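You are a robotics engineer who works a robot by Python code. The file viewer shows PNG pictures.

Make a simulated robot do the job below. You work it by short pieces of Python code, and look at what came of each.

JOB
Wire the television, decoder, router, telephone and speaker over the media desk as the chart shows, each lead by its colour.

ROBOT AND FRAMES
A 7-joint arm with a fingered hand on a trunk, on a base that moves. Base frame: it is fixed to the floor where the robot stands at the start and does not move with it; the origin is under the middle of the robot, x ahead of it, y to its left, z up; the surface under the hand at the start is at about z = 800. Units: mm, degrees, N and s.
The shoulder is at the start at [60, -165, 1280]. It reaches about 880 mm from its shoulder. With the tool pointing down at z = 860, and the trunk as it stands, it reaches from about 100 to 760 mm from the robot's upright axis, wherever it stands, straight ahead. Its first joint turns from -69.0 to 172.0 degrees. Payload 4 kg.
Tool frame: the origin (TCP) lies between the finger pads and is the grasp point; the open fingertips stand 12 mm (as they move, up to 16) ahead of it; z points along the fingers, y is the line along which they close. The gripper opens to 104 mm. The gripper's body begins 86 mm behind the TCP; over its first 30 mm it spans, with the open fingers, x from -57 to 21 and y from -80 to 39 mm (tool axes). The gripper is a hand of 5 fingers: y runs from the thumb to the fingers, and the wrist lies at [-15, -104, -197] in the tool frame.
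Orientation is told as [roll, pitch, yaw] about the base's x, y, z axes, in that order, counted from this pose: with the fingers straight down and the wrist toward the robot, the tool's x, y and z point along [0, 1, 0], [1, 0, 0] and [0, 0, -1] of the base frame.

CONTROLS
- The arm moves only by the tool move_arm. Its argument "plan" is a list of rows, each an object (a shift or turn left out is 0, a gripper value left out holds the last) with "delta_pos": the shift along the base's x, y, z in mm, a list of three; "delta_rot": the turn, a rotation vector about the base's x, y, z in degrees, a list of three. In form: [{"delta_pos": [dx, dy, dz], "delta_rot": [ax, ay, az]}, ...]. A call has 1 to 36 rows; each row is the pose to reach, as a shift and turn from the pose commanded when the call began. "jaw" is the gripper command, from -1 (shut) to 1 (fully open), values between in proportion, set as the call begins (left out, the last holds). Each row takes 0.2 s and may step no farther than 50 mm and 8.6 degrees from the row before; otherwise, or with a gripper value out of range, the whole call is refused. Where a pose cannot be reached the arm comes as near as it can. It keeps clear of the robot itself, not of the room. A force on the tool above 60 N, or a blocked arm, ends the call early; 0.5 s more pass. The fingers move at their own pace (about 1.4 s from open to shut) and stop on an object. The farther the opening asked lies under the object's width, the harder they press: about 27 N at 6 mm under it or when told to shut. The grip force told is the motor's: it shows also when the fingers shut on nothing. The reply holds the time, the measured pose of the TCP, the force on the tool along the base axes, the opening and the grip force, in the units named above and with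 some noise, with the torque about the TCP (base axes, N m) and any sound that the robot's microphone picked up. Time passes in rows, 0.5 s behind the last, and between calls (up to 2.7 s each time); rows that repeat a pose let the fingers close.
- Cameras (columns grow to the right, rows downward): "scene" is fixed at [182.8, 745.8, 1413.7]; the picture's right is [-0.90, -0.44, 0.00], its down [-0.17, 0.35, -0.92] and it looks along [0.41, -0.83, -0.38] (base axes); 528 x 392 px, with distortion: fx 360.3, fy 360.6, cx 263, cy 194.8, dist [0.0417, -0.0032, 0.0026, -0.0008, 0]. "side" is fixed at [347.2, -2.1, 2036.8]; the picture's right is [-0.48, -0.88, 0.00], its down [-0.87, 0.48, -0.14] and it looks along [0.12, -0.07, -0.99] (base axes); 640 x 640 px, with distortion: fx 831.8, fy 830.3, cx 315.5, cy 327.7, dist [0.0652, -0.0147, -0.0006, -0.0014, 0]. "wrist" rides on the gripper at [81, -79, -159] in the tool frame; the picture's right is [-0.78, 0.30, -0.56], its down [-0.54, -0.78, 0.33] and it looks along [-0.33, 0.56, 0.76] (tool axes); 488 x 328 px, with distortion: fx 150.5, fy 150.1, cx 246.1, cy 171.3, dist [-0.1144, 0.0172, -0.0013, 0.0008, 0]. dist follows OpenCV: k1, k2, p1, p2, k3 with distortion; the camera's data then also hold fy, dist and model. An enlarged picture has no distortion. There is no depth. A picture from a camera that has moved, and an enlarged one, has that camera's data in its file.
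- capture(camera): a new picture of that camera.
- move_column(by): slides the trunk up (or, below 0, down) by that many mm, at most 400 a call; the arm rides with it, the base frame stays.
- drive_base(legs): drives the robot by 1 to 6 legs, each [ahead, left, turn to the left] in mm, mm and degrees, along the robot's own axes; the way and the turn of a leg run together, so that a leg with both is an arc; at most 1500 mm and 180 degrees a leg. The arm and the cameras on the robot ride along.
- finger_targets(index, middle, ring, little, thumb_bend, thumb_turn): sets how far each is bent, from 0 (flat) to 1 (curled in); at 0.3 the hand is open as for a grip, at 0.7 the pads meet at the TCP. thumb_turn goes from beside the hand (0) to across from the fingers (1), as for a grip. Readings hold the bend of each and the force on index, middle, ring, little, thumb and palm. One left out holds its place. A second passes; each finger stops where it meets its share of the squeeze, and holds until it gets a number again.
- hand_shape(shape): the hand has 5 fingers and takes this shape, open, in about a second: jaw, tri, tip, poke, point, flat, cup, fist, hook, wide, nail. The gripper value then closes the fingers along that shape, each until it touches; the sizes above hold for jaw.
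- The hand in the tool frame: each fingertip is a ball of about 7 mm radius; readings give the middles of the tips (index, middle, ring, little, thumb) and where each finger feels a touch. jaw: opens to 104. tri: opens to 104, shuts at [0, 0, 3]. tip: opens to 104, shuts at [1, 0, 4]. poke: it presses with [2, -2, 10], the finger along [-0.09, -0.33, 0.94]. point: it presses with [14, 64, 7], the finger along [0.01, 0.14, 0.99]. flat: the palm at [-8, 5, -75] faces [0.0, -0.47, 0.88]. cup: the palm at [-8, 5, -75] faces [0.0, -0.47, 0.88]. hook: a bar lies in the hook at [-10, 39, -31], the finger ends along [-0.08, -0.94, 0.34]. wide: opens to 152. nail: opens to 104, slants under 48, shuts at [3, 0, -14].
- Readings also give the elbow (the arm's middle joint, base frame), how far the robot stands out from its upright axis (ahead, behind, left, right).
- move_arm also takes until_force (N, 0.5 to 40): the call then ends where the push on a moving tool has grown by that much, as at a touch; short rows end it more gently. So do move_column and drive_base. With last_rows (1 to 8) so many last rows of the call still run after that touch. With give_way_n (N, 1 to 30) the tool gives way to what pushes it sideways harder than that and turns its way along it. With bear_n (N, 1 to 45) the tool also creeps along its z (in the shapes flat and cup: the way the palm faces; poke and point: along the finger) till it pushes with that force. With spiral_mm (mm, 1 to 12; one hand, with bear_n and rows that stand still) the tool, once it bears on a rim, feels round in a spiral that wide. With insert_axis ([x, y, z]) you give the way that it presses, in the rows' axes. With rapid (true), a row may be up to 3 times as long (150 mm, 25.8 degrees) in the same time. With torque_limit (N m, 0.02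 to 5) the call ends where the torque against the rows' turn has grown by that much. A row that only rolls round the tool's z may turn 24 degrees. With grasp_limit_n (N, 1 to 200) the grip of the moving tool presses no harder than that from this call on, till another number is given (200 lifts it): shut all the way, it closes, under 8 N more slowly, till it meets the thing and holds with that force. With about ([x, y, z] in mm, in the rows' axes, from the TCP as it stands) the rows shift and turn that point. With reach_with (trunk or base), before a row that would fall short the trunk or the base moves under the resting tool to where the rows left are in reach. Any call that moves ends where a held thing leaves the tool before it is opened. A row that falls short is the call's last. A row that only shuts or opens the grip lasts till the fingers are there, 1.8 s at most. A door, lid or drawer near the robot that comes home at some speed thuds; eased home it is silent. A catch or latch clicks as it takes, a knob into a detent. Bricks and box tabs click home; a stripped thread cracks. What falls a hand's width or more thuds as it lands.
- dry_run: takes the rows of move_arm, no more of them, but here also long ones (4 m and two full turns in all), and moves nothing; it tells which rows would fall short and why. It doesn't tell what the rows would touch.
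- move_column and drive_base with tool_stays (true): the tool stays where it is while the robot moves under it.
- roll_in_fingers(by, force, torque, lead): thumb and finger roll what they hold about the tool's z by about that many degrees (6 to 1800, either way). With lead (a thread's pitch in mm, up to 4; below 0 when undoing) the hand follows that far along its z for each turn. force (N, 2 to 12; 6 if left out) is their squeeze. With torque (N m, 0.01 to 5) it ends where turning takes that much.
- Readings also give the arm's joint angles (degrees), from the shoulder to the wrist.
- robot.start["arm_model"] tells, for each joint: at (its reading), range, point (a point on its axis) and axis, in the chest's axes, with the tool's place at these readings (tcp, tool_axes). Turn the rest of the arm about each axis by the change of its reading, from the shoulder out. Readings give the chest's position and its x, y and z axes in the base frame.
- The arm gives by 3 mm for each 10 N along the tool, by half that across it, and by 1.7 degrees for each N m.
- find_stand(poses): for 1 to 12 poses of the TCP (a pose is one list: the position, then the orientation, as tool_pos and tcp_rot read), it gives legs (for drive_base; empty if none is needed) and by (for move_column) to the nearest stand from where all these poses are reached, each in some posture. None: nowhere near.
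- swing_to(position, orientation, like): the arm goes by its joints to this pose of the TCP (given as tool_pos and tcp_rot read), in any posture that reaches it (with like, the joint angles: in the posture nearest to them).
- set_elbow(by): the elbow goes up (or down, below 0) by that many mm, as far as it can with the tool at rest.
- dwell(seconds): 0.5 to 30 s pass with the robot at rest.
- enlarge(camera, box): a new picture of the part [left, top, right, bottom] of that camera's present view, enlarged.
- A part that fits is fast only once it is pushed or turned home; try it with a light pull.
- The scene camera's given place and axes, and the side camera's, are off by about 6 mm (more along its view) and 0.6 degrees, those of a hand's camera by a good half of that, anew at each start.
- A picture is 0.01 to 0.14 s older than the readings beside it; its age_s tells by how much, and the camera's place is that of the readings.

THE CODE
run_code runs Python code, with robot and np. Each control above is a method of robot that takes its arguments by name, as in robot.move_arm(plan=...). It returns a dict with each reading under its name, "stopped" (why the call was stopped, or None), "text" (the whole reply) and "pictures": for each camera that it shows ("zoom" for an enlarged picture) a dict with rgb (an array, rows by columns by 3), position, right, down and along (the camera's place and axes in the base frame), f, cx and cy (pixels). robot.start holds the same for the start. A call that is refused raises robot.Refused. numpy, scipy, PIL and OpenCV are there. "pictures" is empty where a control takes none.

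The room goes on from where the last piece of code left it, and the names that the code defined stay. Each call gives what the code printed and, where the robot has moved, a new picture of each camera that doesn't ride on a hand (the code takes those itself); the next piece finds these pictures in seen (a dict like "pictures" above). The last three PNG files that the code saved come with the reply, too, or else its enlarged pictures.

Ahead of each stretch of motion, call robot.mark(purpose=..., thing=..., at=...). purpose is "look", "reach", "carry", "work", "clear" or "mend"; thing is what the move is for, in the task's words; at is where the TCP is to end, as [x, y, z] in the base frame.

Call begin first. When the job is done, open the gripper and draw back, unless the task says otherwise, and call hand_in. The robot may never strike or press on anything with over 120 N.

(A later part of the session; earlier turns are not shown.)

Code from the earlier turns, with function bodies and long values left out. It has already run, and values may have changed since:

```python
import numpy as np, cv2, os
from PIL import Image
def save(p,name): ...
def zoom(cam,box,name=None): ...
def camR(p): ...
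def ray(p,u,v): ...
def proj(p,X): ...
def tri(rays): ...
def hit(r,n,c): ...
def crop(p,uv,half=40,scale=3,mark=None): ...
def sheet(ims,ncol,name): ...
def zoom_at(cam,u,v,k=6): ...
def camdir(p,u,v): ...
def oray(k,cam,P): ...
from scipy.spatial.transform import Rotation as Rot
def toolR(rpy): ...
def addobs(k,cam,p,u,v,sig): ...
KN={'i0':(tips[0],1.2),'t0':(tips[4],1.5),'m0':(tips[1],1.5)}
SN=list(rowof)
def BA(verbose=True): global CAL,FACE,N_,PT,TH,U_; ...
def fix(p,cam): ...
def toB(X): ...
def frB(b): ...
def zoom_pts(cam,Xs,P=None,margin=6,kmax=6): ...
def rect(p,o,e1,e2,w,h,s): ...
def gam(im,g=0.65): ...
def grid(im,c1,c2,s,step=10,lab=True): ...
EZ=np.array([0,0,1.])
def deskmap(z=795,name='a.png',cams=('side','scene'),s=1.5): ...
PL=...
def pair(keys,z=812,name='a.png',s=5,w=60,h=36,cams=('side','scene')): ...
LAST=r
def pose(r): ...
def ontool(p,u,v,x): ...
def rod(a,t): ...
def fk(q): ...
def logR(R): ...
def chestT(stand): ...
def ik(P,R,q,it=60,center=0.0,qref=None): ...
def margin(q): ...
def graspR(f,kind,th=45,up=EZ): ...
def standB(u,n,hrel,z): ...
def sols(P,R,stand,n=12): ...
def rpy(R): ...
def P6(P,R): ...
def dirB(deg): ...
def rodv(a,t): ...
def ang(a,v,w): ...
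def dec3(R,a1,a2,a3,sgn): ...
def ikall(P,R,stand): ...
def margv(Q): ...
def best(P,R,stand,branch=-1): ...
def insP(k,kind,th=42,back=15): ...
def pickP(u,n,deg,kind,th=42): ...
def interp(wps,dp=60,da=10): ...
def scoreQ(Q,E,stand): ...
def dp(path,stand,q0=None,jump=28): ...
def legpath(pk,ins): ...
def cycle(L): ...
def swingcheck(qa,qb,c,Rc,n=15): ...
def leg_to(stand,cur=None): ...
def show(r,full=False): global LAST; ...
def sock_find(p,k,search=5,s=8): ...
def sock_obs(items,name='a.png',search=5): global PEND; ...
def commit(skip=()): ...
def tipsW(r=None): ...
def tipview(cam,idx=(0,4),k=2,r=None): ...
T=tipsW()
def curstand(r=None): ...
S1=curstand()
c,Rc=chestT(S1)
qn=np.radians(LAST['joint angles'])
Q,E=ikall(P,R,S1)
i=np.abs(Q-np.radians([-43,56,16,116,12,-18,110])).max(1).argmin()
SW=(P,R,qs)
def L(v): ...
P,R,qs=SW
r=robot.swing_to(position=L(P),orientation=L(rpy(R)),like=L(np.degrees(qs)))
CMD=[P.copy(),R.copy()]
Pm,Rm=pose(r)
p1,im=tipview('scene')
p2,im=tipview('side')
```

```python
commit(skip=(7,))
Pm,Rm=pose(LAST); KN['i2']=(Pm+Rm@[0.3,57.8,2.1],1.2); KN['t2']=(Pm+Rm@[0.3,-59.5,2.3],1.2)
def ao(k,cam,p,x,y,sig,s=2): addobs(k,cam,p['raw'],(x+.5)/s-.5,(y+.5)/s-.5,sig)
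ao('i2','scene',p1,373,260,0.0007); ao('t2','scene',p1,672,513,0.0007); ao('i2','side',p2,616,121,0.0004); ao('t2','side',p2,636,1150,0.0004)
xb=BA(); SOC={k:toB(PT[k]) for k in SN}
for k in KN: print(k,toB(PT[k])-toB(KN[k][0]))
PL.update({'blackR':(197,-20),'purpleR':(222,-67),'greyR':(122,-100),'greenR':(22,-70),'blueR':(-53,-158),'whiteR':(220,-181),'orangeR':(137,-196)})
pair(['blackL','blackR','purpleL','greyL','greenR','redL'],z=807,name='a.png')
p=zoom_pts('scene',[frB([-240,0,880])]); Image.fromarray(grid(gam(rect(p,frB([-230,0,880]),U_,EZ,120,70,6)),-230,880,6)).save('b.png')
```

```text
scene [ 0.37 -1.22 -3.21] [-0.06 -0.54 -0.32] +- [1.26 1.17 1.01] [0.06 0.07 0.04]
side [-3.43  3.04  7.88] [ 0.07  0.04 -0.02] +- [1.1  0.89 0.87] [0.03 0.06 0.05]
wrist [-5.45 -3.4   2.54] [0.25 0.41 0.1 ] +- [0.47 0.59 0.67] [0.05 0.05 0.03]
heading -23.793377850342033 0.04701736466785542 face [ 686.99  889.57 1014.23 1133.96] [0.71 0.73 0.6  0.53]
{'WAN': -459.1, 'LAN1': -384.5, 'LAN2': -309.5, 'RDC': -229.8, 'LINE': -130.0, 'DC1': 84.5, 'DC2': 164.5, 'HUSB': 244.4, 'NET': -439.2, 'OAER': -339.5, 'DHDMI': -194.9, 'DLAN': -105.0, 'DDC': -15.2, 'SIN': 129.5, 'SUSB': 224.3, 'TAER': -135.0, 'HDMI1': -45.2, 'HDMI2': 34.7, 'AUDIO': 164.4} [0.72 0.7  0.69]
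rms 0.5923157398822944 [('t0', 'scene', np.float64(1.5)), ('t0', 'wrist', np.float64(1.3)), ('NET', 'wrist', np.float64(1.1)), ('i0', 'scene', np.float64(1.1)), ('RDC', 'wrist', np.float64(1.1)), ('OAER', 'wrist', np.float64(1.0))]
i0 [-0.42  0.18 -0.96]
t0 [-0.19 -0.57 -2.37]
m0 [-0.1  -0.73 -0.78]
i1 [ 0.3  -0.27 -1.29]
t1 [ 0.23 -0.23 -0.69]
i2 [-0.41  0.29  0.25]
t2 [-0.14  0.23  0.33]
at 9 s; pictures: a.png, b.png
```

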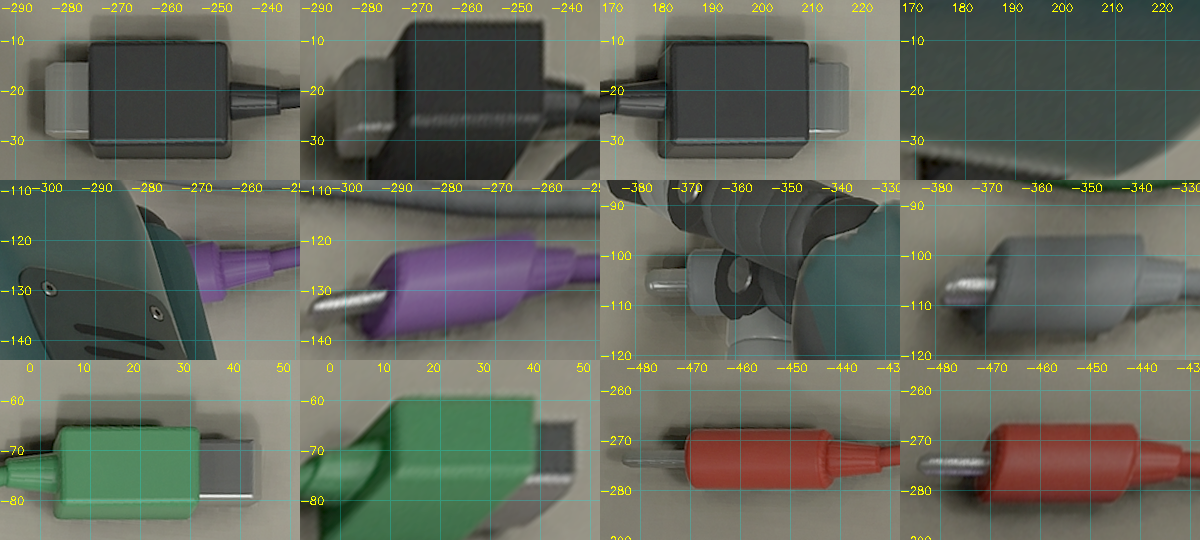

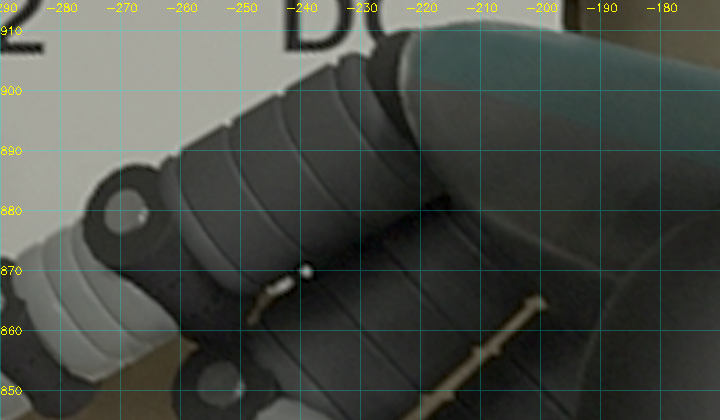

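```python
def caps(g):
    t=(104-g)/104; yt=g/2+7.3
    iP=np.array([5,42.7-11*t,-35]); iT=np.array([0.5,yt,2+7*np.sin(np.pi*t*0.85)]); iD=(iP+iT)/2+[0,3*t,4]
    tI=np.array([1,-54+33*t,-19+2*t]); tT=np.array([0.5,-yt,3+3*np.sin(np.pi*t)])
    C=[((8,29,-82),iP,9.5),(iP,iD,9),(iD,iT,8.3),((-9,31,-86),(-8,34,-31),9),((-8,34,-31),(-8,7,-27),8.5),((-26,29,-86),(-25,28,-38),9),((-25,28,-38),(-25,2,-36),8.5),((-44,24,-88),(-41,20,-48),9),((-41,20,-48),(-38,0,-46),8),
       ((8,27,-84),(-44,22,-90),12),((2,-28,-88),tI,12),(tI,tT,8.5),((5,0,-105),(-40,0,-108),17),((-15,-55,-130),(-15,-104,-197),42),((81,-79,-159),(81,-79,-159),27),((81,-79,-159),(10,-80,-160),12)]
    return np.array([np.r_[np.array(a,float)*(1-s)+np.array(b,float)*s,r] for a,b,r in C for s in np.linspace(0,1,6)])
def clearance(P,R,g):
    C=caps(g); X=toB(P+C[:,:3]@R.T); d=np.hypot(np.maximum(-X[:,1],0),np.maximum(865-X[:,2],0))-C[:,3]; i=d.argmin()
    low=X[:,2]-C[:,3]-800; m=np.ones(len(C),bool); m[12:18]=False; m[66:72]=False
    return round(d[i],1),int(i//6),round(low[m].min(),1)
PIN=np.array([0.5,0,6.0])
def tcp_for(b,R,pin=None): return frB(b)-R@(PIN if pin is None else pin)
for th in(44,48):
  for deg in(70,65):
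    R=graspR(dirB(deg),'A',th); print(th,deg,[clearance(tcp_for([-262,n,z],R),R,44) for n,z in((-29,808),(-29,816),(-31,820),(-36,823),(-45,826),(-60,835))])
```

```text
44 70 [(np.float64(5.7), 0, np.float64(6.7)), (np.float64(2.0), 0, np.float64(14.7)), (np.float64(1.8), 0, np.float64(18.7)), (np.float64(5.3), 0, np.float64(21.7)), (np.float64(11.6), 0, np.float64(24.7)), (np.float64(24.8), 1, np.float64(33.7))]
44 65 [(np.float64(9.5), 0, np.float64(6.7)), (np.float64(5.7), 0, np.float64(14.7)), (np.float64(5.1), 0, np.float64(18.7)), (np.float64(8.0), 0, np.float64(21.7)), (np.float64(14.8), 0, np.float64(24.7)), (np.float64(27.3), 1, np.float64(33.7))]
48 70 [(np.float64(3.7), 0, np.float64(11.4)), (np.float64(0.4), 0, np.float64(19.4)), (np.float64(-0.1), 0, np.float64(23.4)), (np.float64(3.7), 0, np.float64(26.4)), (np.float64(10.4), 0, np.float64(29.4)), (np.float64(24.0), 1, np.float64(38.4))]
48 65 [(np.float64(6.9), 0, np.float64(11.4)), (np.float64(3.4), 0, np.float64(19.4)), (np.float64(3.2), 0, np.float64(23.4)), (np.float64(6.2), 0, np.float64(26.4)), (np.float64(13.4), 0, np.float64(29.4)), (np.float64(26.4), 1, np.float64(38.4))]
at 9 s; pictures: none, as the robot has not moved
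```

```python
def jawv(g): return float(np.clip(g/52-1,-1,1))
def mkrows(wps,v=40,w=7.5,blend=True,start=None):
    """rows through the waypoints (P,R) from the commanded pose, with eased start and end and rounded corners"""
    P0,R0_=start or CMD; W=[(P0,R0_)]+list(wps); D=[]
    for (P1,R1),(P2,R2) in zip(W[:-1],W[1:]):
        rv=logR(R2@R1.T); d=max(np.linalg.norm(P2-P1)/v,np.degrees(np.linalg.norm(rv))/w,1e-6); D.append((P1,R1,P2-P1,rv,d))
    tot=sum(d[4] for d in D); 
    def at(s):
        s=min(max(s,0),tot)
        for P1,R1,dP,rv,d in D:
            if s<=d+1e-9: return P1+dP*s/d,Rot.from_rotvec(rv*s/d).as_matrix()@R1
            s-=d
        return W[-1]
    n=max(1,int(np.ceil(tot)))
    if tot>2.2:
        n=int(np.ceil(tot+1.6)); wt=np.ones(n); wt[0]=0.5; wt[-1]=0.3; wt[-2]=0.7
    else: wt=np.ones(n)
    S=np.cumsum(wt)/wt.sum()*tot; out=[]
    for i,s in enumerate(S):
        P,R=at(s)
        if blend and 0<i<n-2: P=0.5*P+0.25*(at(s-0.7)[0]+at(s+0.7)[0])
        out.append((P,R))
    return out
def toplan(rows,start=None):
    P0,R0_=start or CMD; return [{'delta_pos':L(P-P0),'delta_rot':L(np.degrees(logR(R@R0_.T)))} for P,R in rows]
def dry(wps,**k):
    rows=mkrows(wps,**k); d=robot.dry_run(plan=toplan(rows[-36:] if len(rows)>36 else rows)); t=d['text'].split('\n')[0]; print(len(rows),'rows:',t); return 'would fall short' not in d or d['would fall short'] in(None,'none','no row')
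def run(rows,gap=None,quiet=False,**k):
    global CMD
    plan=toplan(rows)
    if gap is not None: k['jaw']=jawv(gap)
    r=robot.move_arm(plan=plan,**k); Pm,Rm=pose(r); P,R=rows[-1]
    ep=np.linalg.norm(Pm-P); er=np.degrees(np.linalg.norm(logR(Rm@R.T)))
    if r['stopped'] or 'bear_n' in k or 'give_way_n' in k or 'short' in r['text']: CMD=[Pm,Rm]; print('   (resynced, off by %.1f mm %.1f deg)'%(ep,er))
    else:
        CMD=[P.copy(),R.copy()]
        if ep>1.2 or er>0.6: print('   (off by',toB(Pm)-toB(P),'%.1f deg)'%er)
    show(r); return r
def go(wps,gap=None,v=40,w=7.5,hold=0,**k):
    rows=mkrows(wps,v,w); rows+= [rows[-1]]*hold
    assert len(rows)<=36,len(rows)
    return run(rows,gap,**k)
Rk=graspR(dirB(66),'A',44); H1=(tcp_for([-262,-60,836],Rk),Rk)
dry([H1])
print(robot.dry_run(plan=toplan(mkrows([H1])))['text'])
```

```text
6 rows: every row is in reach
every row is in reach
fingertips at the last pose, as now bent (base frame): [[716.0, -58.0, 838.0], [644.0, -40.0, 866.0], [628.0, -49.0, 860.0], [620.0, -57.0, 856.0], [637.0, 29.0, 838.0]]
at 9 s; pictures: scene, side
```

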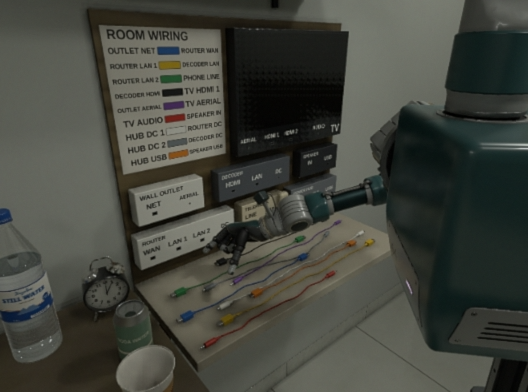

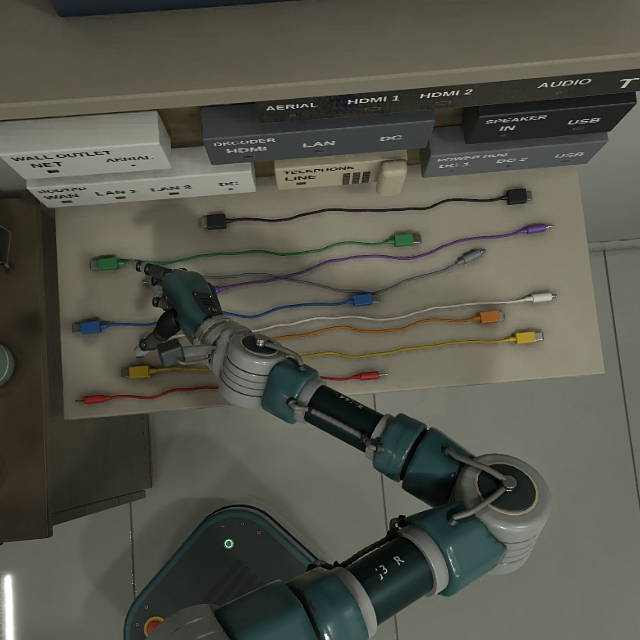

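```python
robot.mark(purpose='reach',thing='black lead, left plug',at=L(tcp_for([-262,-29,807.5],Rk)))
r=go([H1],gap=44,v=32); print(r['fingertips'],r['bend']); print(toB(tipsW()))
def wview(X=None,k=2.5,name='a.png',up=2,marks=()):
    pw=robot.capture(camera='wrist')['pictures']['wrist']; P,R=pose(LAST)
    p=zoom_pts('wrist',[P if X is None else X],pw,kmax=k); im=cv2.resize(gam(p['rgb']),None,fx=up,fy=up,interpolation=cv2.INTER_CUBIC)
    for M in marks: t=(proj(p,M)+.5)*up-.5; cv2.drawMarker(im,(int(round(t[0])),int(round(t[1]))),(255,0,0),cv2.MARKER_CROSS,12,1)
    Image.fromarray(im).save(name); return p
BL=[frB([-261+a,-21.6+b,811]) for a in(-14,14) for b in(-10,10)]
pwv=wview(frB([-262,-40,820]),4,marks=BL+list(tipsW()[[0,4]]))
p1,im=tipview('scene'); Image.fromarray(im).save('b.png')
p2,im=tipview('side',k=1.5); Image.fromarray(im).save('c.png')
```

```text
(off by [ 1.03 -1.24 -0.41] 0.3 deg)
t 11.2 stop: None | B [-256.7  -63.1  839.4] F(u,n,z) [ 0.  -0.9  0.1] gap 44.4 grip 0.2 q [-34, 44, 18, 96, 13, -22, 102] elb [   1. -476. 1071.]
   > joints allow a turn about the tool's z of: [160.0, -330.0]
[[0.4, 29.9, 4.5], [-8.8, -3.9, -47.5], [-25.2, -7.9, -54.9], [-35.6, -7.9, -62.3], [0.4, -30.3, 2.7]] [0.53, 0.93, 0.95, 0.96, 0.53, 1.0]
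[[-247.86  -34.37  836.46]
 [-221.39  -82.88  866.08]
 [-207.72  -93.31  859.44]
 [-196.24  -98.38  857.1 ]
 [-270.97  -89.97  837.92]]
scene [502.96 332.41] 30.0
scene [553.89 456.81] 31.6
side [539.12 309.15] 45.8
side [419.89 650.18] 46.2
at 11 s; pictures: scene, side, a.png, b.png, c.png
```

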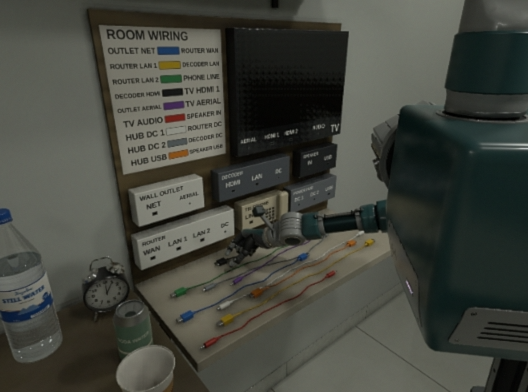

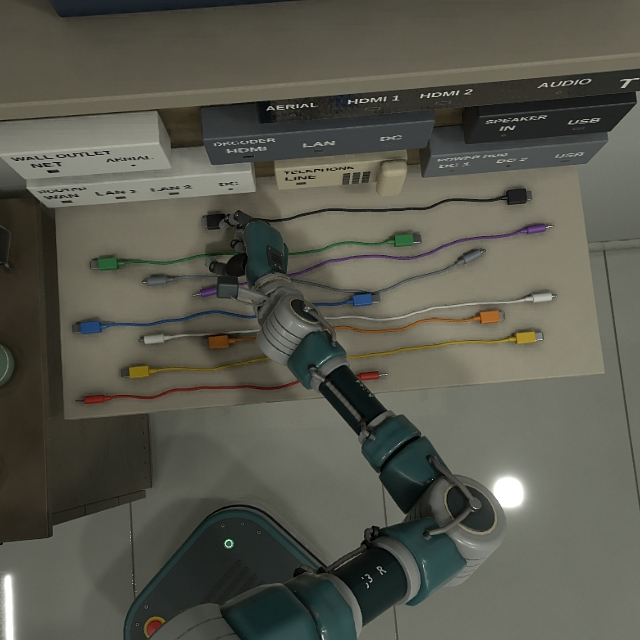

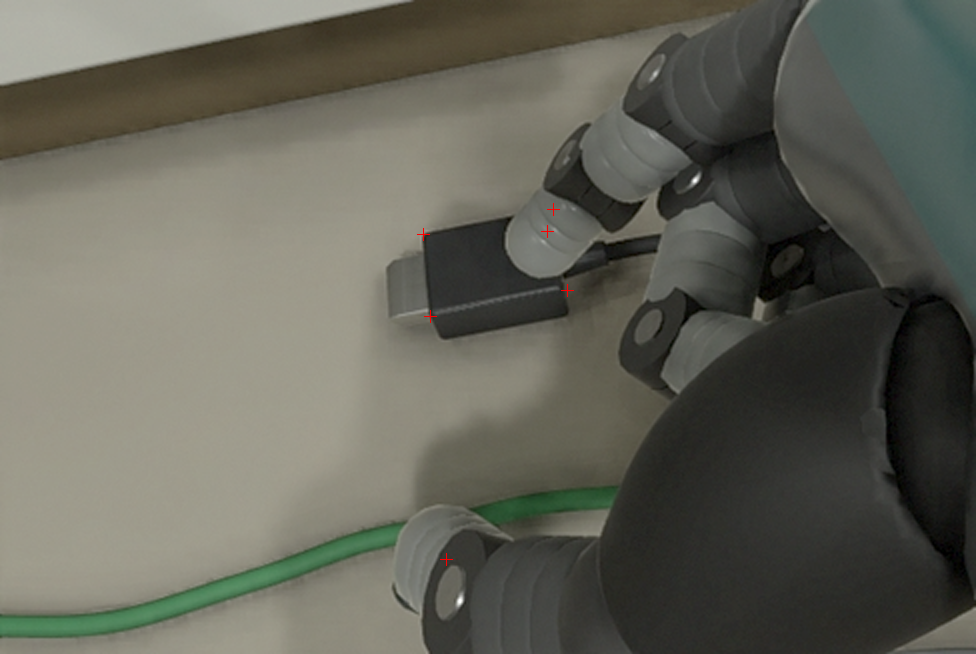

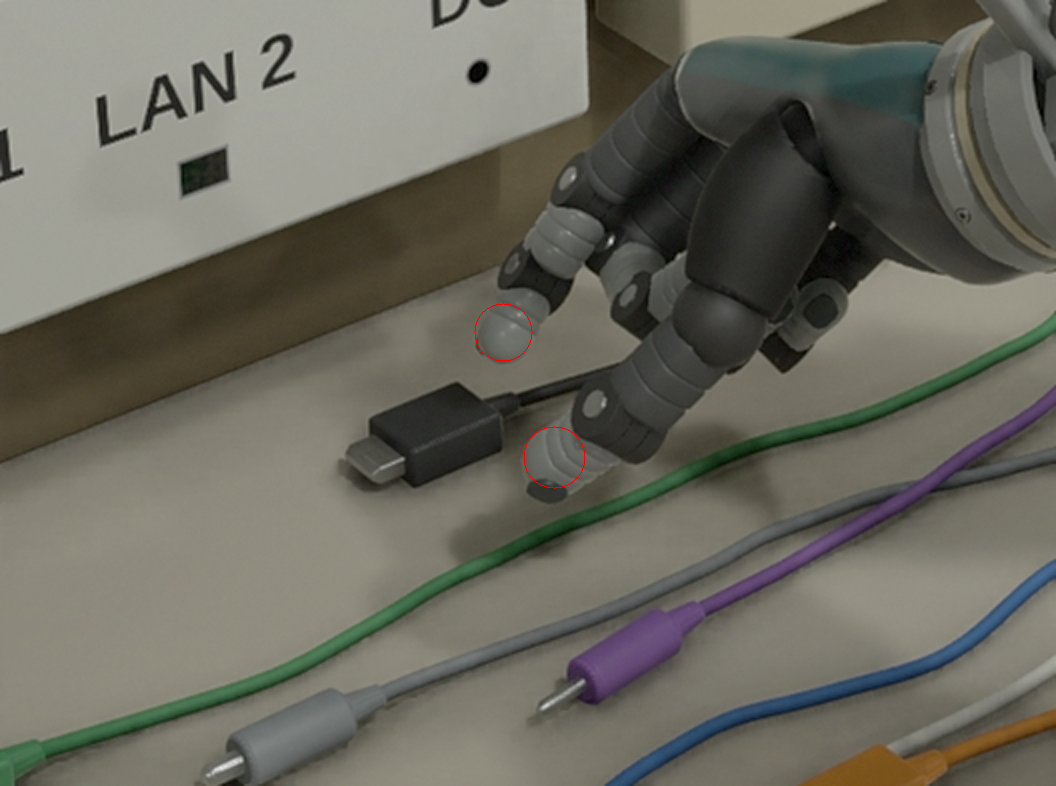

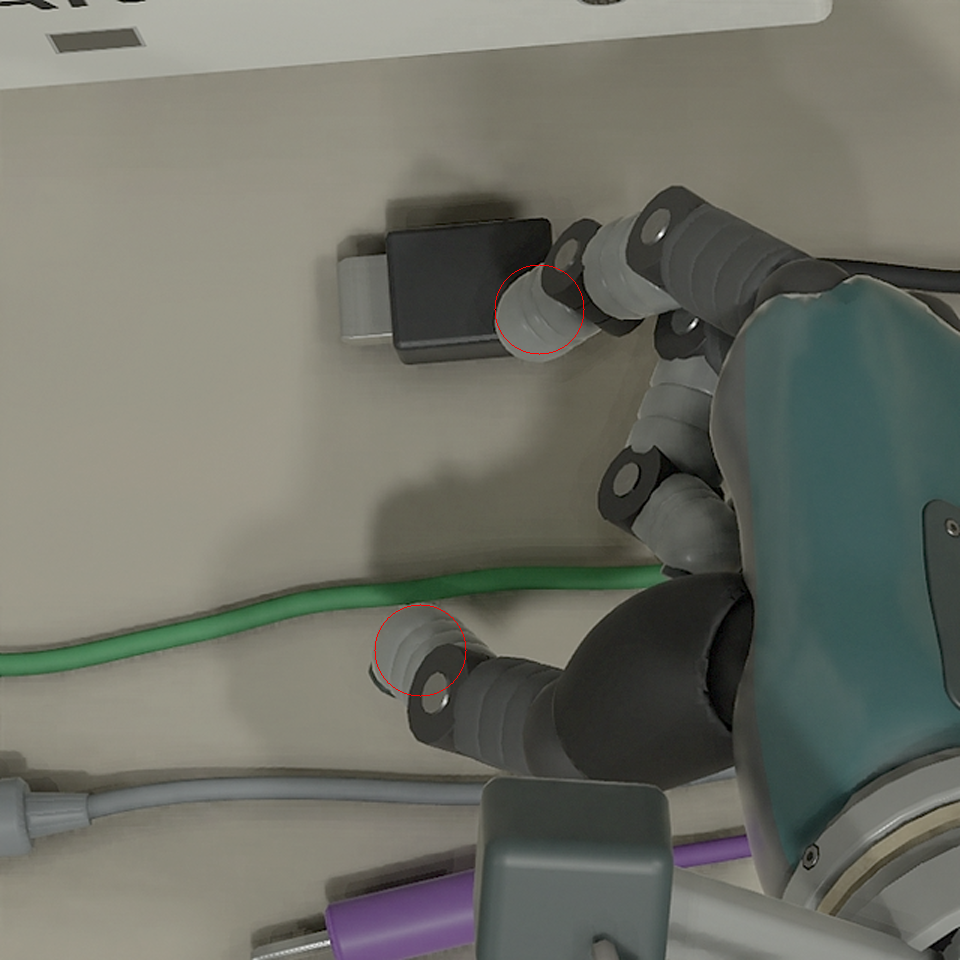

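```python
PIN=np.array([0.5,0,3.8])
def err(): return pose(LAST)[0]-CMD[0]
e=err()*0.7
W=[(tcp_for(b,Rk)-e,Rk) for b in([-262,-44,825],[-262.5,-29.5,822],[-262.5,-28.3,811])]
rows=mkrows(W,v=9)
r=run(rows,until_force=None) if False else run(rows)
print(toB(tipsW()[[0,4]]))
P,R=CMD
r=run([(P-EZ*0.7*i,R) for i in range(1,9)],until_force=2.0); print(toB(tipsW()[[0,4]]),r['finger forces']); print(r['text'])
wview(frB([-262,-28,812]),5)
p1,im=tipview('scene'); Image.fromarray(im).save('b.png')
```

```text
(off by [-0.43 -1.3  -0.17] 0.4 deg)
t 12.9 stop: None | B [-260.8  -30.   813.4] F(u,n,z) [ 0.3  0.3 -0.6] gap 44.9 grip 0.1 q [-25, 46, 11, 85, 15, -18, 100] elb [ -21. -448. 1061.]
   > joints allow a turn about the tool's z of: [160.0, -100.0]
[[-252.03   -1.2   810.46]
 [-275.05  -56.84  811.92]]
   (resynced, off by 3.8 mm 0.3 deg)
t 14.4 stop: stopped in row 5: the force on the tool changed by as much as was asked; the commanded pose now lies on the row's line, as far along as the tool got | B [-260.8  -28.6  811.7] F(u,n,z) [ 0.8 -0.1  2.2] gap 43.7 grip 0.1 q [-24, 46, 11, 85, 15, -18, 100] elb [ -21. -445. 1060.]
   > touch: [-, -, -, -, [-5.3, -31.4, 12.0]]
   > joints allow a turn about the tool's z of: [160.0, -100.0]
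   > stopped in row 5: the force on the tool changed by as much as was asked; the commanded pose now lies on the row's line, as far along as the tool got
[[-251.92    0.12  808.76]
 [-275.03  -55.47  810.22]] [0.1, 0.0, 0.0, 0.1, 1.7, 0.0]
time: 14.4
tool_pos: [707.6, -27.0, 811.7]
tcp_rot: [46.0, 0.2, -47.6]
contact_force: [-0.4, -0.7, 2.2]
ft_torque: [0.02, 0.06, 0.04]
finger_gap: 43.7
finger_force: 0.1
shape: tip
bend: [0.53, 0.93, 0.95, 0.96, 0.54, 1.0]
finger forces: [0.1, 0.0, 0.0, 0.1, 1.7, 0.0]
fingertips: [[0.4, 29.9, 4.5], [-8.8, -3.9, -47.5], [-25.2, -7.9, -54.9], [-35.6, -7.9, -62.3], [0.4, -30.3, 2.7]]
touch: [-, -, -, -, [-5.3, -31.4, 12.0]]
joint angles: [-24.5, 45.8, 11.1, 84.9, 15.0, -17.8, 100.2]
elbow: [230.3, -78.6, 1059.5]
joints allow a turn about the tool's z of: [160.0, -100.0]
trunk travel left (down, up): [-776.0, 134.0]
robot x, y, heading: [102.2, 315.6, 20.4]
stands out: [474.0, 240.0, 240.0, 600.0]
chest position: [104.7, 310.3, 1280.8]
chest axes: [[0.938, 0.3467, -0.0004], [-0.3467, 0.938, 0.0039], [0.0017, -0.0035, 1.0]]
stopped in row 5: the force on the tool changed by as much as was asked; the commanded pose now lies on the row's line, as far along as the tool got
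scene [505.59 332.98] 29.2
scene [550.74 455.9 ] 30.6
at 14 s; pictures: scene, side, a.png, b.png
```

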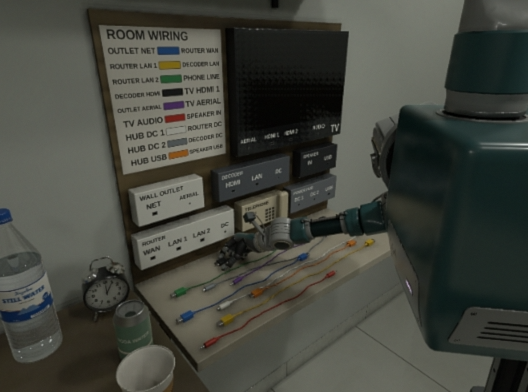

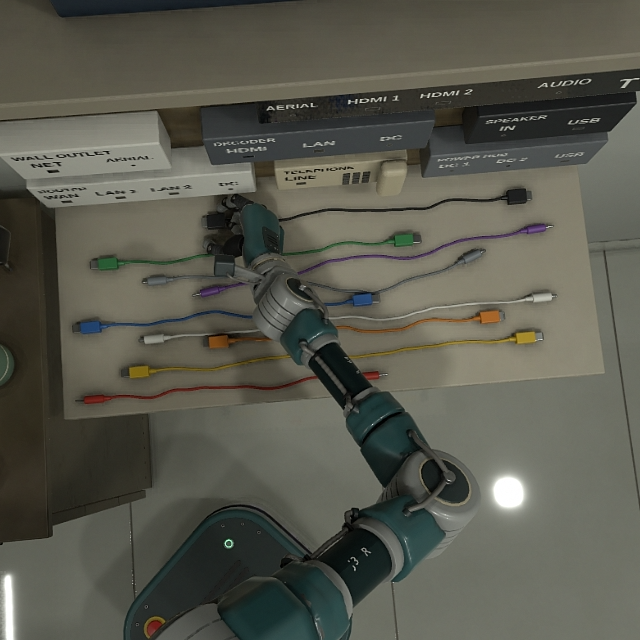

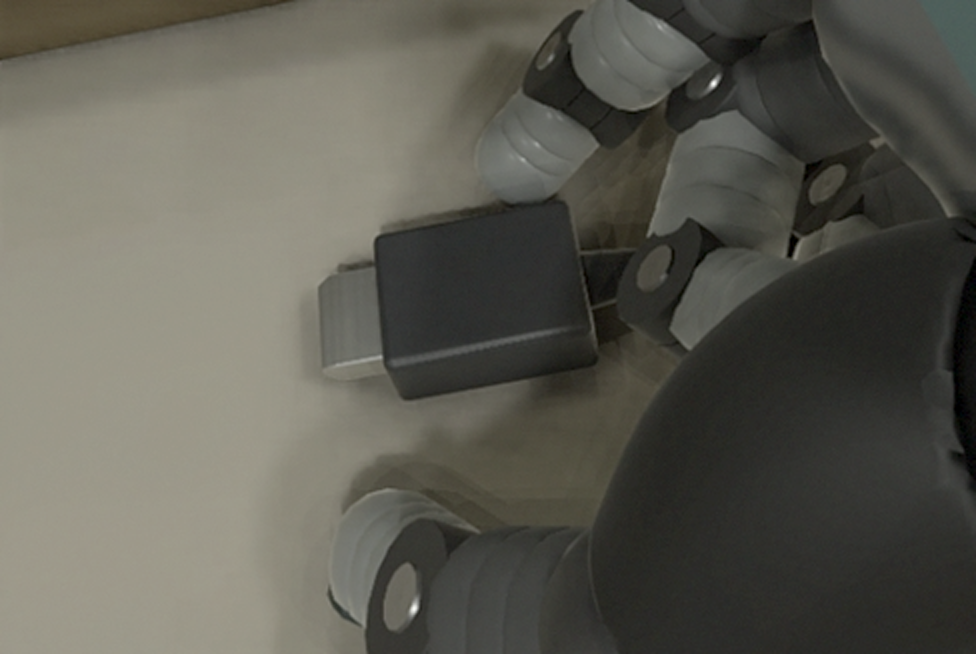

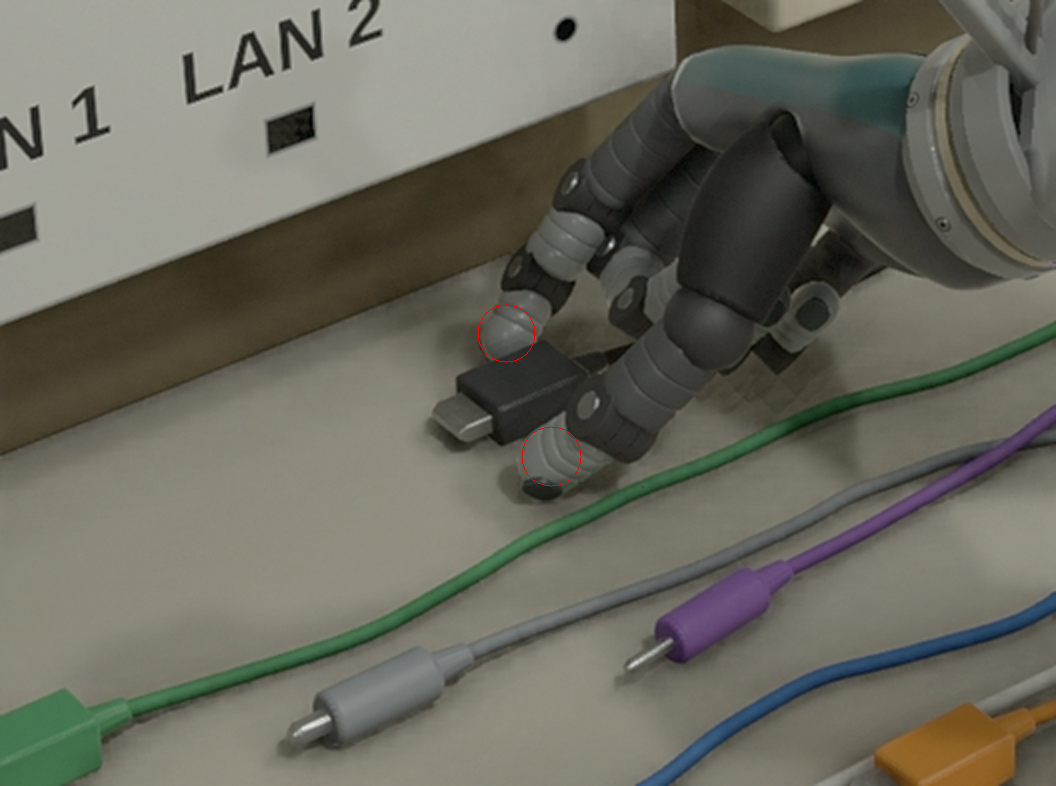

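```python
r=run([tuple(CMD)]*6,gap=0,grasp_limit_n=7); print(r['fingertips'],r['bend'],r['finger forces']); print(toB(tipsW()[[0,4]]))
wview(frB([-262,-28,812]),6)
p1,im=tipview('scene'); Image.fromarray(im).save('b.png')
p2,im=tipview('side',k=1.5); Image.fromarray(im).save('c.png')
```

```text
t 16.5 stop: None | B [-260.8  -28.8  811.6] F(u,n,z) [-0.2 -0.4  0.8] gap 19.9 grip 3.5 q [-24, 46, 11, 85, 15, -18, 100] elb [ -22. -450. 1060.]
   > mean force: [-0.12, -0.13, 0.87]
   > touch: [[-1.2, 10.7, 3.0], -, -, -, [1.7, -12.8, 4.2]]
   > joints allow a turn about the tool's z of: [160.0, -100.0]
[[-0.1, 16.3, 4.2], [-9.1, -2.1, -51.9], [-24.5, -6.9, -60.0], [-35.9, -7.8, -65.6], [1.1, -18.0, 3.0]] [0.63, 0.96, 0.98, 0.99, 0.61, 1.0] [1.8, 0.0, 0.0, 0.1, 2.3, 0.0]
[[-256.97  -12.67  808.55]
 [-270.73  -44.08  810.37]]
scene [516.56 360.66] 29.5
scene [539.57 427.8 ] 30.3
side [514.56 386.85] 44.7
side [444.   572.57] 44.9
at 16 s; pictures: scene, side, a.png, b.png, c.png
```

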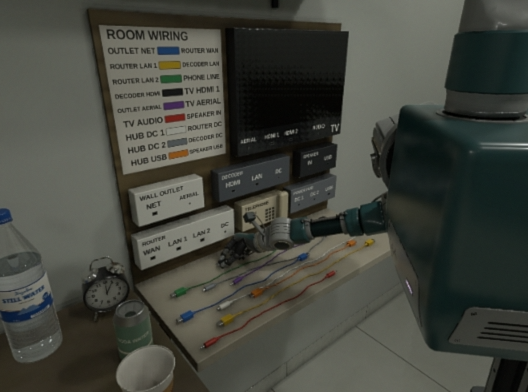

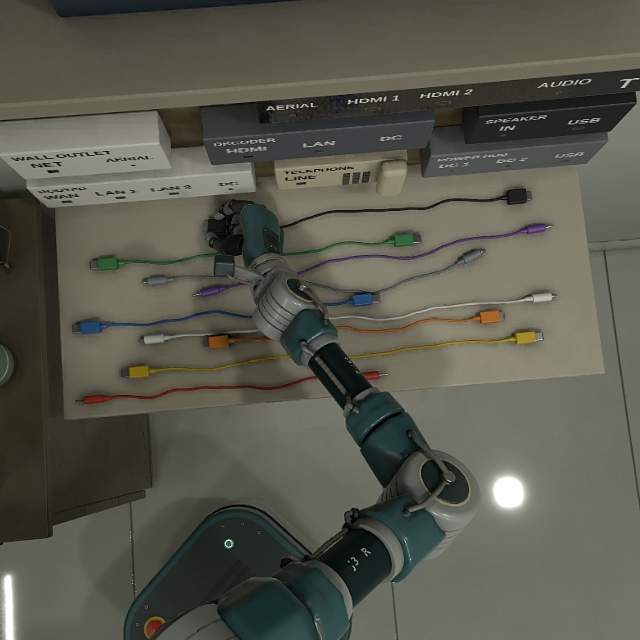

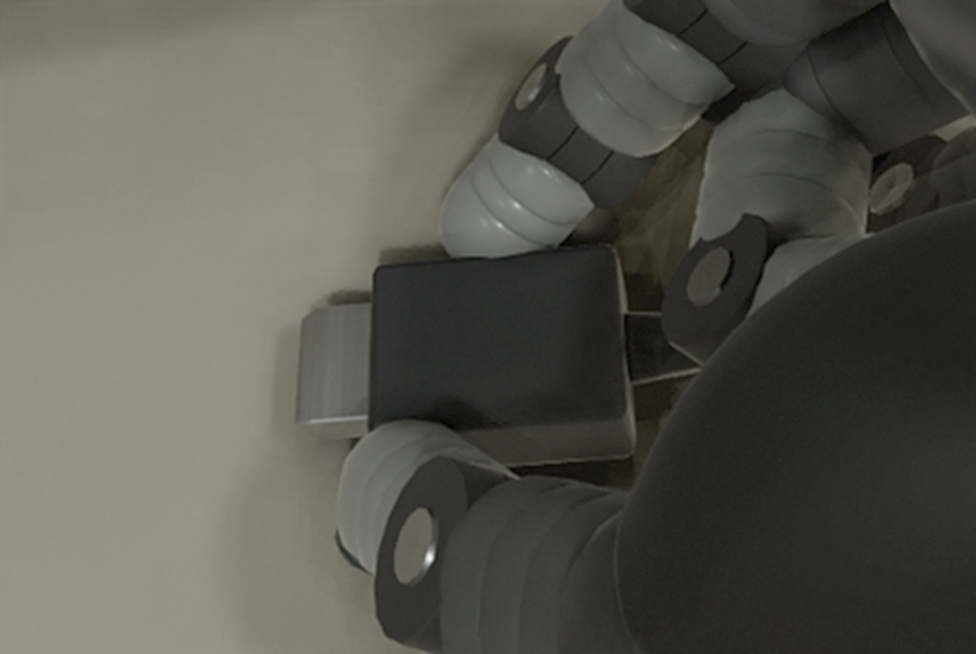

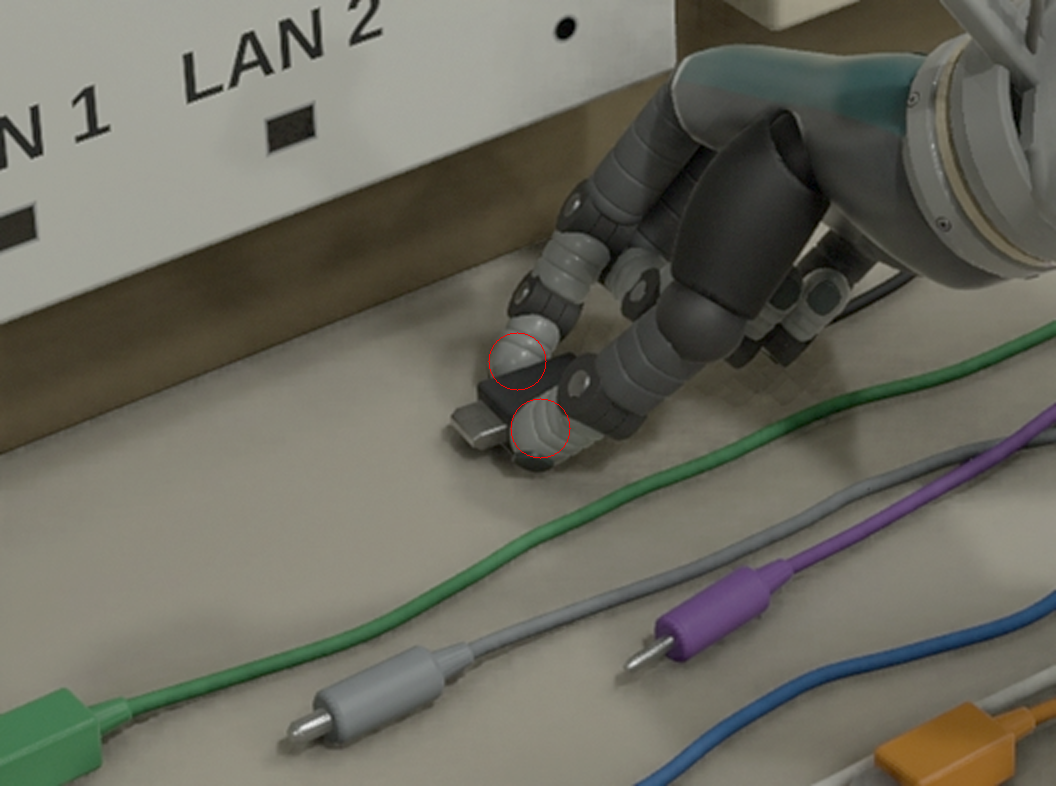

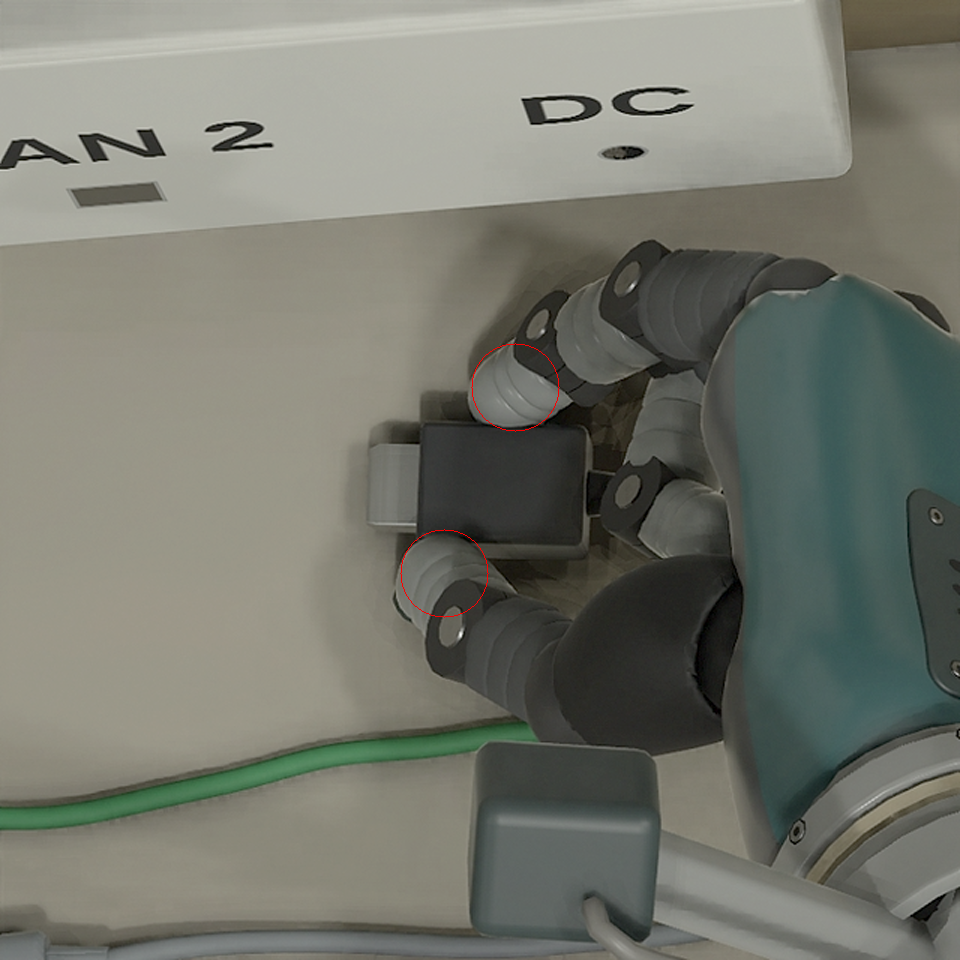

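```python
from scipy.ndimage import map_coordinates, gaussian_filter
MOD={'hdmi':dict(k='box',L=28,W=20,H=12,l=9,w=14,h=4.5),'rj':dict(k='box',L=28,W=16,H=14,l=11,w=11.7,h=8),'usb':dict(k='box',L=28,W=17,H=12,l=9,w=12,h=4.5),
     'dc':dict(k='cyl',L=28,W=13,H=13,l=9,w=5.5,h=5.5),'aer':dict(k='cyl',L=28,W=12,H=12,l=13,w=4,h=4),'aud':dict(k='cyl',L=28,W=12,H=12,l=13,w=3.5,h=3.5)}
TYPE={'black':'hdmi','green':'rj','blue':'rj','yellow':'rj','orange':'usb','white':'dc','grey':'dc','purple':'aer','red':'aud'}
# plug frame: origin at the middle of the body's front face, x forward, z up
def box_edges(lo,hi,c,step,skipx0=False):
    P=[];T=[];S=[]; lo=np.array(lo,float);hi=np.array(hi,float)
    for a in range(3):
        b,d=[i for i in range(3) if i!=a]
        for sb in(0,1):
            for sd_ in(0,1):
                vb=(c[b]>hi[b]) if sb else (c[b]<lo[b]); vd=(c[d]>hi[d]) if sd_ else (c[d]<lo[d])
                if not(vb or vd): continue
                if skipx0 and b==0 and sb==0: continue
                n=max(2,int((hi[a]-lo[a]-2)/step)); X=np.zeros((n,3)); X[:,a]=np.linspace(lo[a]+1.3,hi[a]-1.3,n); X[:,b]=(hi[b]-0.12) if sb else lo[b]+0.12; X[:,d]=(hi[d]-0.12) if sd_ else lo[d]+0.12
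                P.append(X);T.append(np.tile(np.eye(3)[a],(n,1)));S.append(np.full(n,0.45 if(vb and vd) else 1.0))
    return P,T,S
def cyl_edges(x0,x1,r,c,step,caps=(0,1)):
    P=[];T=[];S=[]; d=np.hypot(c[1],c[2]); a0=np.arctan2(c[2],c[1]); da=np.arccos(min(r/d,1)); n=max(2,int((x1-x0-2)/step))
    for a in(a0-da,a0+da):
        P.append(np.c_[np.linspace(x0+1.3,x1-1.3,n),np.full(n,r*np.cos(a)),np.full(n,r*np.sin(a))]);T.append(np.tile([1.,0,0],(n,1)));S.append(np.ones(n))
    for e in caps:
        x=(x1-0.25) if e else x0+0.25; vis=(c[0]>x1) if e else (c[0]<x0); A=a0+np.linspace(-np.pi,np.pi,int(2*np.pi*r/step),endpoint=False); near=np.abs(A-a0)<da
        m=np.ones(len(A),bool) if vis else near; A=A[m]
        P.append(np.c_[np.full(len(A),x),(r-.25)*np.cos(A),(r-.25)*np.sin(A)]);T.append(np.c_[0*A,-np.sin(A),np.cos(A)]);S.append(np.where(near[m]&vis,0.4,1.0))
    return P,T,S
def inbody(m,X,pad=0):
    ok=(X[...,0]>-m['L']-pad)&(X[...,0]<pad)
    return ok&((np.abs(X[...,1])<m['W']/2+pad)&(np.abs(X[...,2])<m['H']/2+pad) if m['k']=='box' else np.hypot(X[...,1],X[...,2])<m['W']/2+pad)
def model_edges(m,c,step=1.0):
    if m['k']=='box':
        A=box_edges([-m['L'],-m['W']/2,-m['H']/2],[0,m['W']/2,m['H']/2],c,step); B=box_edges([0,-m['w']/2,-m['h']/2],[m['l']-0.3,m['w']/2,m['h']/2],c,step,True)
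    else:
        A=cyl_edges(-m['L'],0,m['W']/2,c,step); B=cyl_edges(0,m['l']-1,m['w']/2,c,step*0.6,())
    P,T,S=[np.concatenate(a+b) for a,b in zip(A,B)]; tip=np.arange(len(P))>=sum(len(a) for a in A[0])
    d=c-P; d/=np.linalg.norm(d,axis=1)[:,None]; X=P[:,None]+d[:,None]*np.arange(1.,40,1.)[None,:,None]
    hid=inbody(m,X,-0.5).any(1)
    hid|=((X[...,0]>0)&(X[...,0]<m['l'])&(np.abs(X[...,1])<m['w']/2)&(np.abs(X[...,2])<m['h']/2)).any(1)&~tip
    hid|=((X[...,0]>-m['L']-25)&(X[...,0]<-m['L'])&(np.hypot(X[...,1],X[...,2])<3.7)).any(1)
    return P[~hid],T[~hid],S[~hid]
def handspheres(r=None):
    r=r or LAST; P,R=pose(r); g=r['finger_gap']; t=(104-g)/104; ft=np.array(r['fingertips'])
    iP=np.array([5,42.7-11*t,-35]); iT=ft[0]; iD=iT+[1.5,-6+19*t,-15]; tT=ft[4]; tI=tT+[0,6-23*t,-20]
    C=[((8,29,-82),iP,9.5),(iP,iD,8.7),(iD,iT,8.0),((-9,31,-86),(-8,34,-31),9),((-8,34,-31),(-8,7,-28),8.5),((-8,7,-28),ft[1],8),((-26,29,-86),(-25,28,-38),9),((-25,28,-38),(-25,2,-38),8.5),((-44,24,-88),(-41,20,-48),9),((-41,20,-48),(-38,0,-48),8),
       ((8,27,-84),(-44,22,-90),12),((2,-28,-88),tI+[0,0,-35],14),(tI+[0,0,-35],tI,10),(tI,tT,8.3),((5,0,-105),(-40,0,-108),17),((5,-25,-115),(-40,-25,-118),20),((-15,-55,-130),(-15,-104,-197),40)]
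    S=np.array([np.r_[np.array(a,float)*(1-s)+np.array(b,float)*s,rr] for a,b,rr in C for s in np.linspace(0,1,9)])
    return P+S[:,:3]@R.T,S[:,3]
def occluded(X,o,HS):
    Cc,rr=HS; d=o-X; Ln=np.linalg.norm(d,axis=1); d=d/Ln[:,None]; v=Cc[None]-X[:,None]; t=np.clip((v*d[:,None]).sum(2),0,Ln[:,None])
    return (np.linalg.norm(v-t[...,None]*d[:,None],axis=2)<rr[None]+0.3).any(1)
def fitplug(m,G,pics,ranges=(3,2,1.2,0.8,0.6,0.6),sp=(3,3,3),sr=(8,8,8),hand=True,extra=None):
    P,R=G[0].copy(),G[1].copy(); HS=handspheres() if hand else None; P00,R00=P.copy(),R.copy(); IM=[]
    for p in pics:
        ppm=p['f']/((P-p['position'])@p['along']); IM.append((gaussian_filter(np.sqrt(p['rgb'].astype(np.float32)+4),(0.18*ppm,0.18*ppm,0)),ppm))
    for rg in ranges:
        J=[];e=[];w=[];used=[]
        for p,(im,ppm) in zip(pics,IM):
            Xl,T,S=model_edges(m,R.T@(p['position']-P)); X=P+Xl@R.T; T=T@R.T
            if HS is not None: k=~occluded(X,p['position'],HS); X,T,S=X[k],T[k],S[k]
            if extra is not None and len(X): k=extra(X,p); X,T,S=X[k],T[k],S[k]
            if len(X)<2: used.append((np.zeros((0,2)),np.zeros(0))); continue
            uv=proj(p,X); t=proj(p,X+T*0.5)-uv; t/=np.linalg.norm(t,axis=1)[:,None]+1e-9; nn=np.c_[-t[:,1],t[:,0]]
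            s=np.arange(-rg-0.3,rg+0.31,0.1); prof=0
            for a in(-0.4,0,0.4):
                Q=uv[:,None]+nn[:,None]*s[None,:,None]*ppm+t[:,None]*a*ppm
                prof=prof+np.stack([map_coordinates(im[...,c_],[Q[...,1],Q[...,0]],order=1,mode='nearest') for c_ in range(3)],-1)/3
            dv=prof[:,6:]-prof[:,:-6]; lum=dv.mean(2,keepdims=True); g=np.sqrt(3*lum[...,0]**2+6*((dv-lum)**2).sum(2)); s=s[3:-3]
            j=(g*np.exp(-0.5*(s/rg/1.1)**2)).argmax(1); gm=g[np.arange(len(j)),j]; off=s[j]
            ww=S*np.clip((gm-0.5)/1.8,0,1)*((j>0)&(j<len(s)-1))
            Jp=np.stack([((proj(p,X+np.eye(3)[a]*0.1)-uv)*nn).sum(1)/0.1/ppm for a in range(3)],1)
            J.append(np.c_[Jp@R,np.cross(X-P,Jp)@R]); e.append(off); w.append(ww); used.append((uv+nn*off[:,None]*ppm,ww))
        J=np.vstack(J);e=np.concatenate(e);w=np.concatenate(w); x=np.zeros(6); pr=np.r_[1/np.array(sp,float),1/np.radians(sr)]**2
        cur=np.r_[R.T@(P-P00),R.T@logR(R@R00.T)]; sg=max(0.25,rg/4)
        for it in range(8):
            rr=e-J@x; W=w/(1+(rr/sg)**2)**(1 if it<3 else 1.5)/sg**2/4
            Hh=J.T@(J*W[:,None])+np.diag(pr); x=np.linalg.solve(Hh,J.T@(W*e)-pr*cur)
        P=P+R@x[:3]; R=R@Rot.from_rotvec(x[3:]).as_matrix()
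    sd6=np.sqrt(np.diag(np.linalg.inv(Hh))); inl=(w*(np.abs(e-J@x)<0.3)).sum()
    return (P,R),dict(sd=np.r_[sd6[:3],np.degrees(sd6[3:])],inl=round(float(inl),1),n=len(e))
def overlay(m,G,pics,name='a.png',half=30,size=400,hand=True,marks=(),cen=-10,raw=False):
    P,R=G; ims=[];ims2=[]; HS=handspheres() if hand else None
    for p in pics:
        C=P+R[:,0]*cen; ppm=p['f']/((C-p['position'])@p['along']); k=size/2/half/ppm; c0=proj(p,C)
        im=gam(cv2.warpAffine(p['rgb'],np.array([[k,0,size/2-c0[0]*k],[0,k,size/2-c0[1]*k]]),(size,size),flags=cv2.INTER_CUBIC),0.6); ims2.append(im.copy())
        Xl,T,S=model_edges(m,R.T@(p['position']-P),1.2); X=P+Xl@R.T; oc=occluded(X,p['position'],HS) if HS is not None else np.zeros(len(X),bool)
        for t,o in zip((proj(p,X)-c0)*k+size/2,oc): cv2.circle(im,(int(round(t[0]*8)),int(round(t[1]*8))),7,(0,160,255) if o else (255,0,255),-1,cv2.LINE_AA,3)
        for M in marks: t=(proj(p,M)-c0)*k+size/2; cv2.drawMarker(im,(int(round(t[0])),int(round(t[1]))),(255,0,0),cv2.MARKER_CROSS,10,1)
        cv2.putText(im,p['cam'],(3,14),0,0.5,(255,255,0),1); ims.append(im)
    sheet(ims+(ims2 if raw else []),len(ims),name)
def pics3(X,cams=('side','scene','wrist')):
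    out=[]
    for cam in cams:
        pw=robot.capture(camera='wrist')['pictures']['wrist'] if cam=='wrist' else None
        if pw is not None and (X-pw['position'])@pw['along']<30: continue
        out.append(zoom_pts(cam,[X],pw))
    return out
def plugG(u,n,deg,m,z=None):
    f=dirB(deg); R=np.array([f,np.cross(EZ,f),EZ]).T; return frB([u,n,800+m['H']/2 if z is None else z])+f*14,R
def desc(G):
    P,R=G; f=R[:,0]; return 'centre %s front %s dir %.1f pitch %.1f roll %.1f'%(toB(P-f*14).round(1),toB(P).round(1),np.degrees(np.arctan2(-f@U_,f@N_)),np.degrees(np.arcsin(f[2])),np.degrees(np.arcsin(R[2,1])))
m=MOD['hdmi']; G=plugG(-260,-28.5,85,m); pics=pics3(G[0]-G[1][:,0]*10); G,info=fitplug(m,G,pics); print(desc(G),info); overlay(m,G,pics,raw=True)
for nm,(u,n,dg),fn in (('green',(-428,-72.5,90),'b.png'),('grey',(-356,-104.5,90),'c.png')):
    m2=MOD[TYPE[nm]]; G2=plugG(u,n,dg,m2); pc=pics3(G2[0]-G2[1][:,0]*10); G2,info=fitplug(m2,G2,pc); print(nm,desc(G2),info); overlay(m2,G2,pc,fn)
```

```text
centre [-260.2  -29.9  805.5] front [-274.1  -28.3  805.8] dir 83.5 pitch 1.3 roll -1.9 {'sd': array([0.08, 0.13, 0.16, 0.85, 0.63, 0.43]), 'inl': 166.5, 'n': 378}
green centre [-426.2  -73.6  805.9] front [-440.2  -73.5  806.2] dir 89.5 pitch 1.1 roll -2.6 {'sd': array([0.08, 0.07, 0.11, 0.44, 0.43, 0.24]), 'inl': 254.0, 'n': 558}
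grey centre [-354.8 -104.4  804.6] front [-368.8 -104.6  803.6] dir 90.6 pitch -4.1 roll 0.0 {'sd': array([0.13, 0.1 , 0.18, 8.  , 0.65, 0.38]), 'inl': 146.8, 'n': 359}
at 16 s; pictures: a.png, b.png, c.png
```

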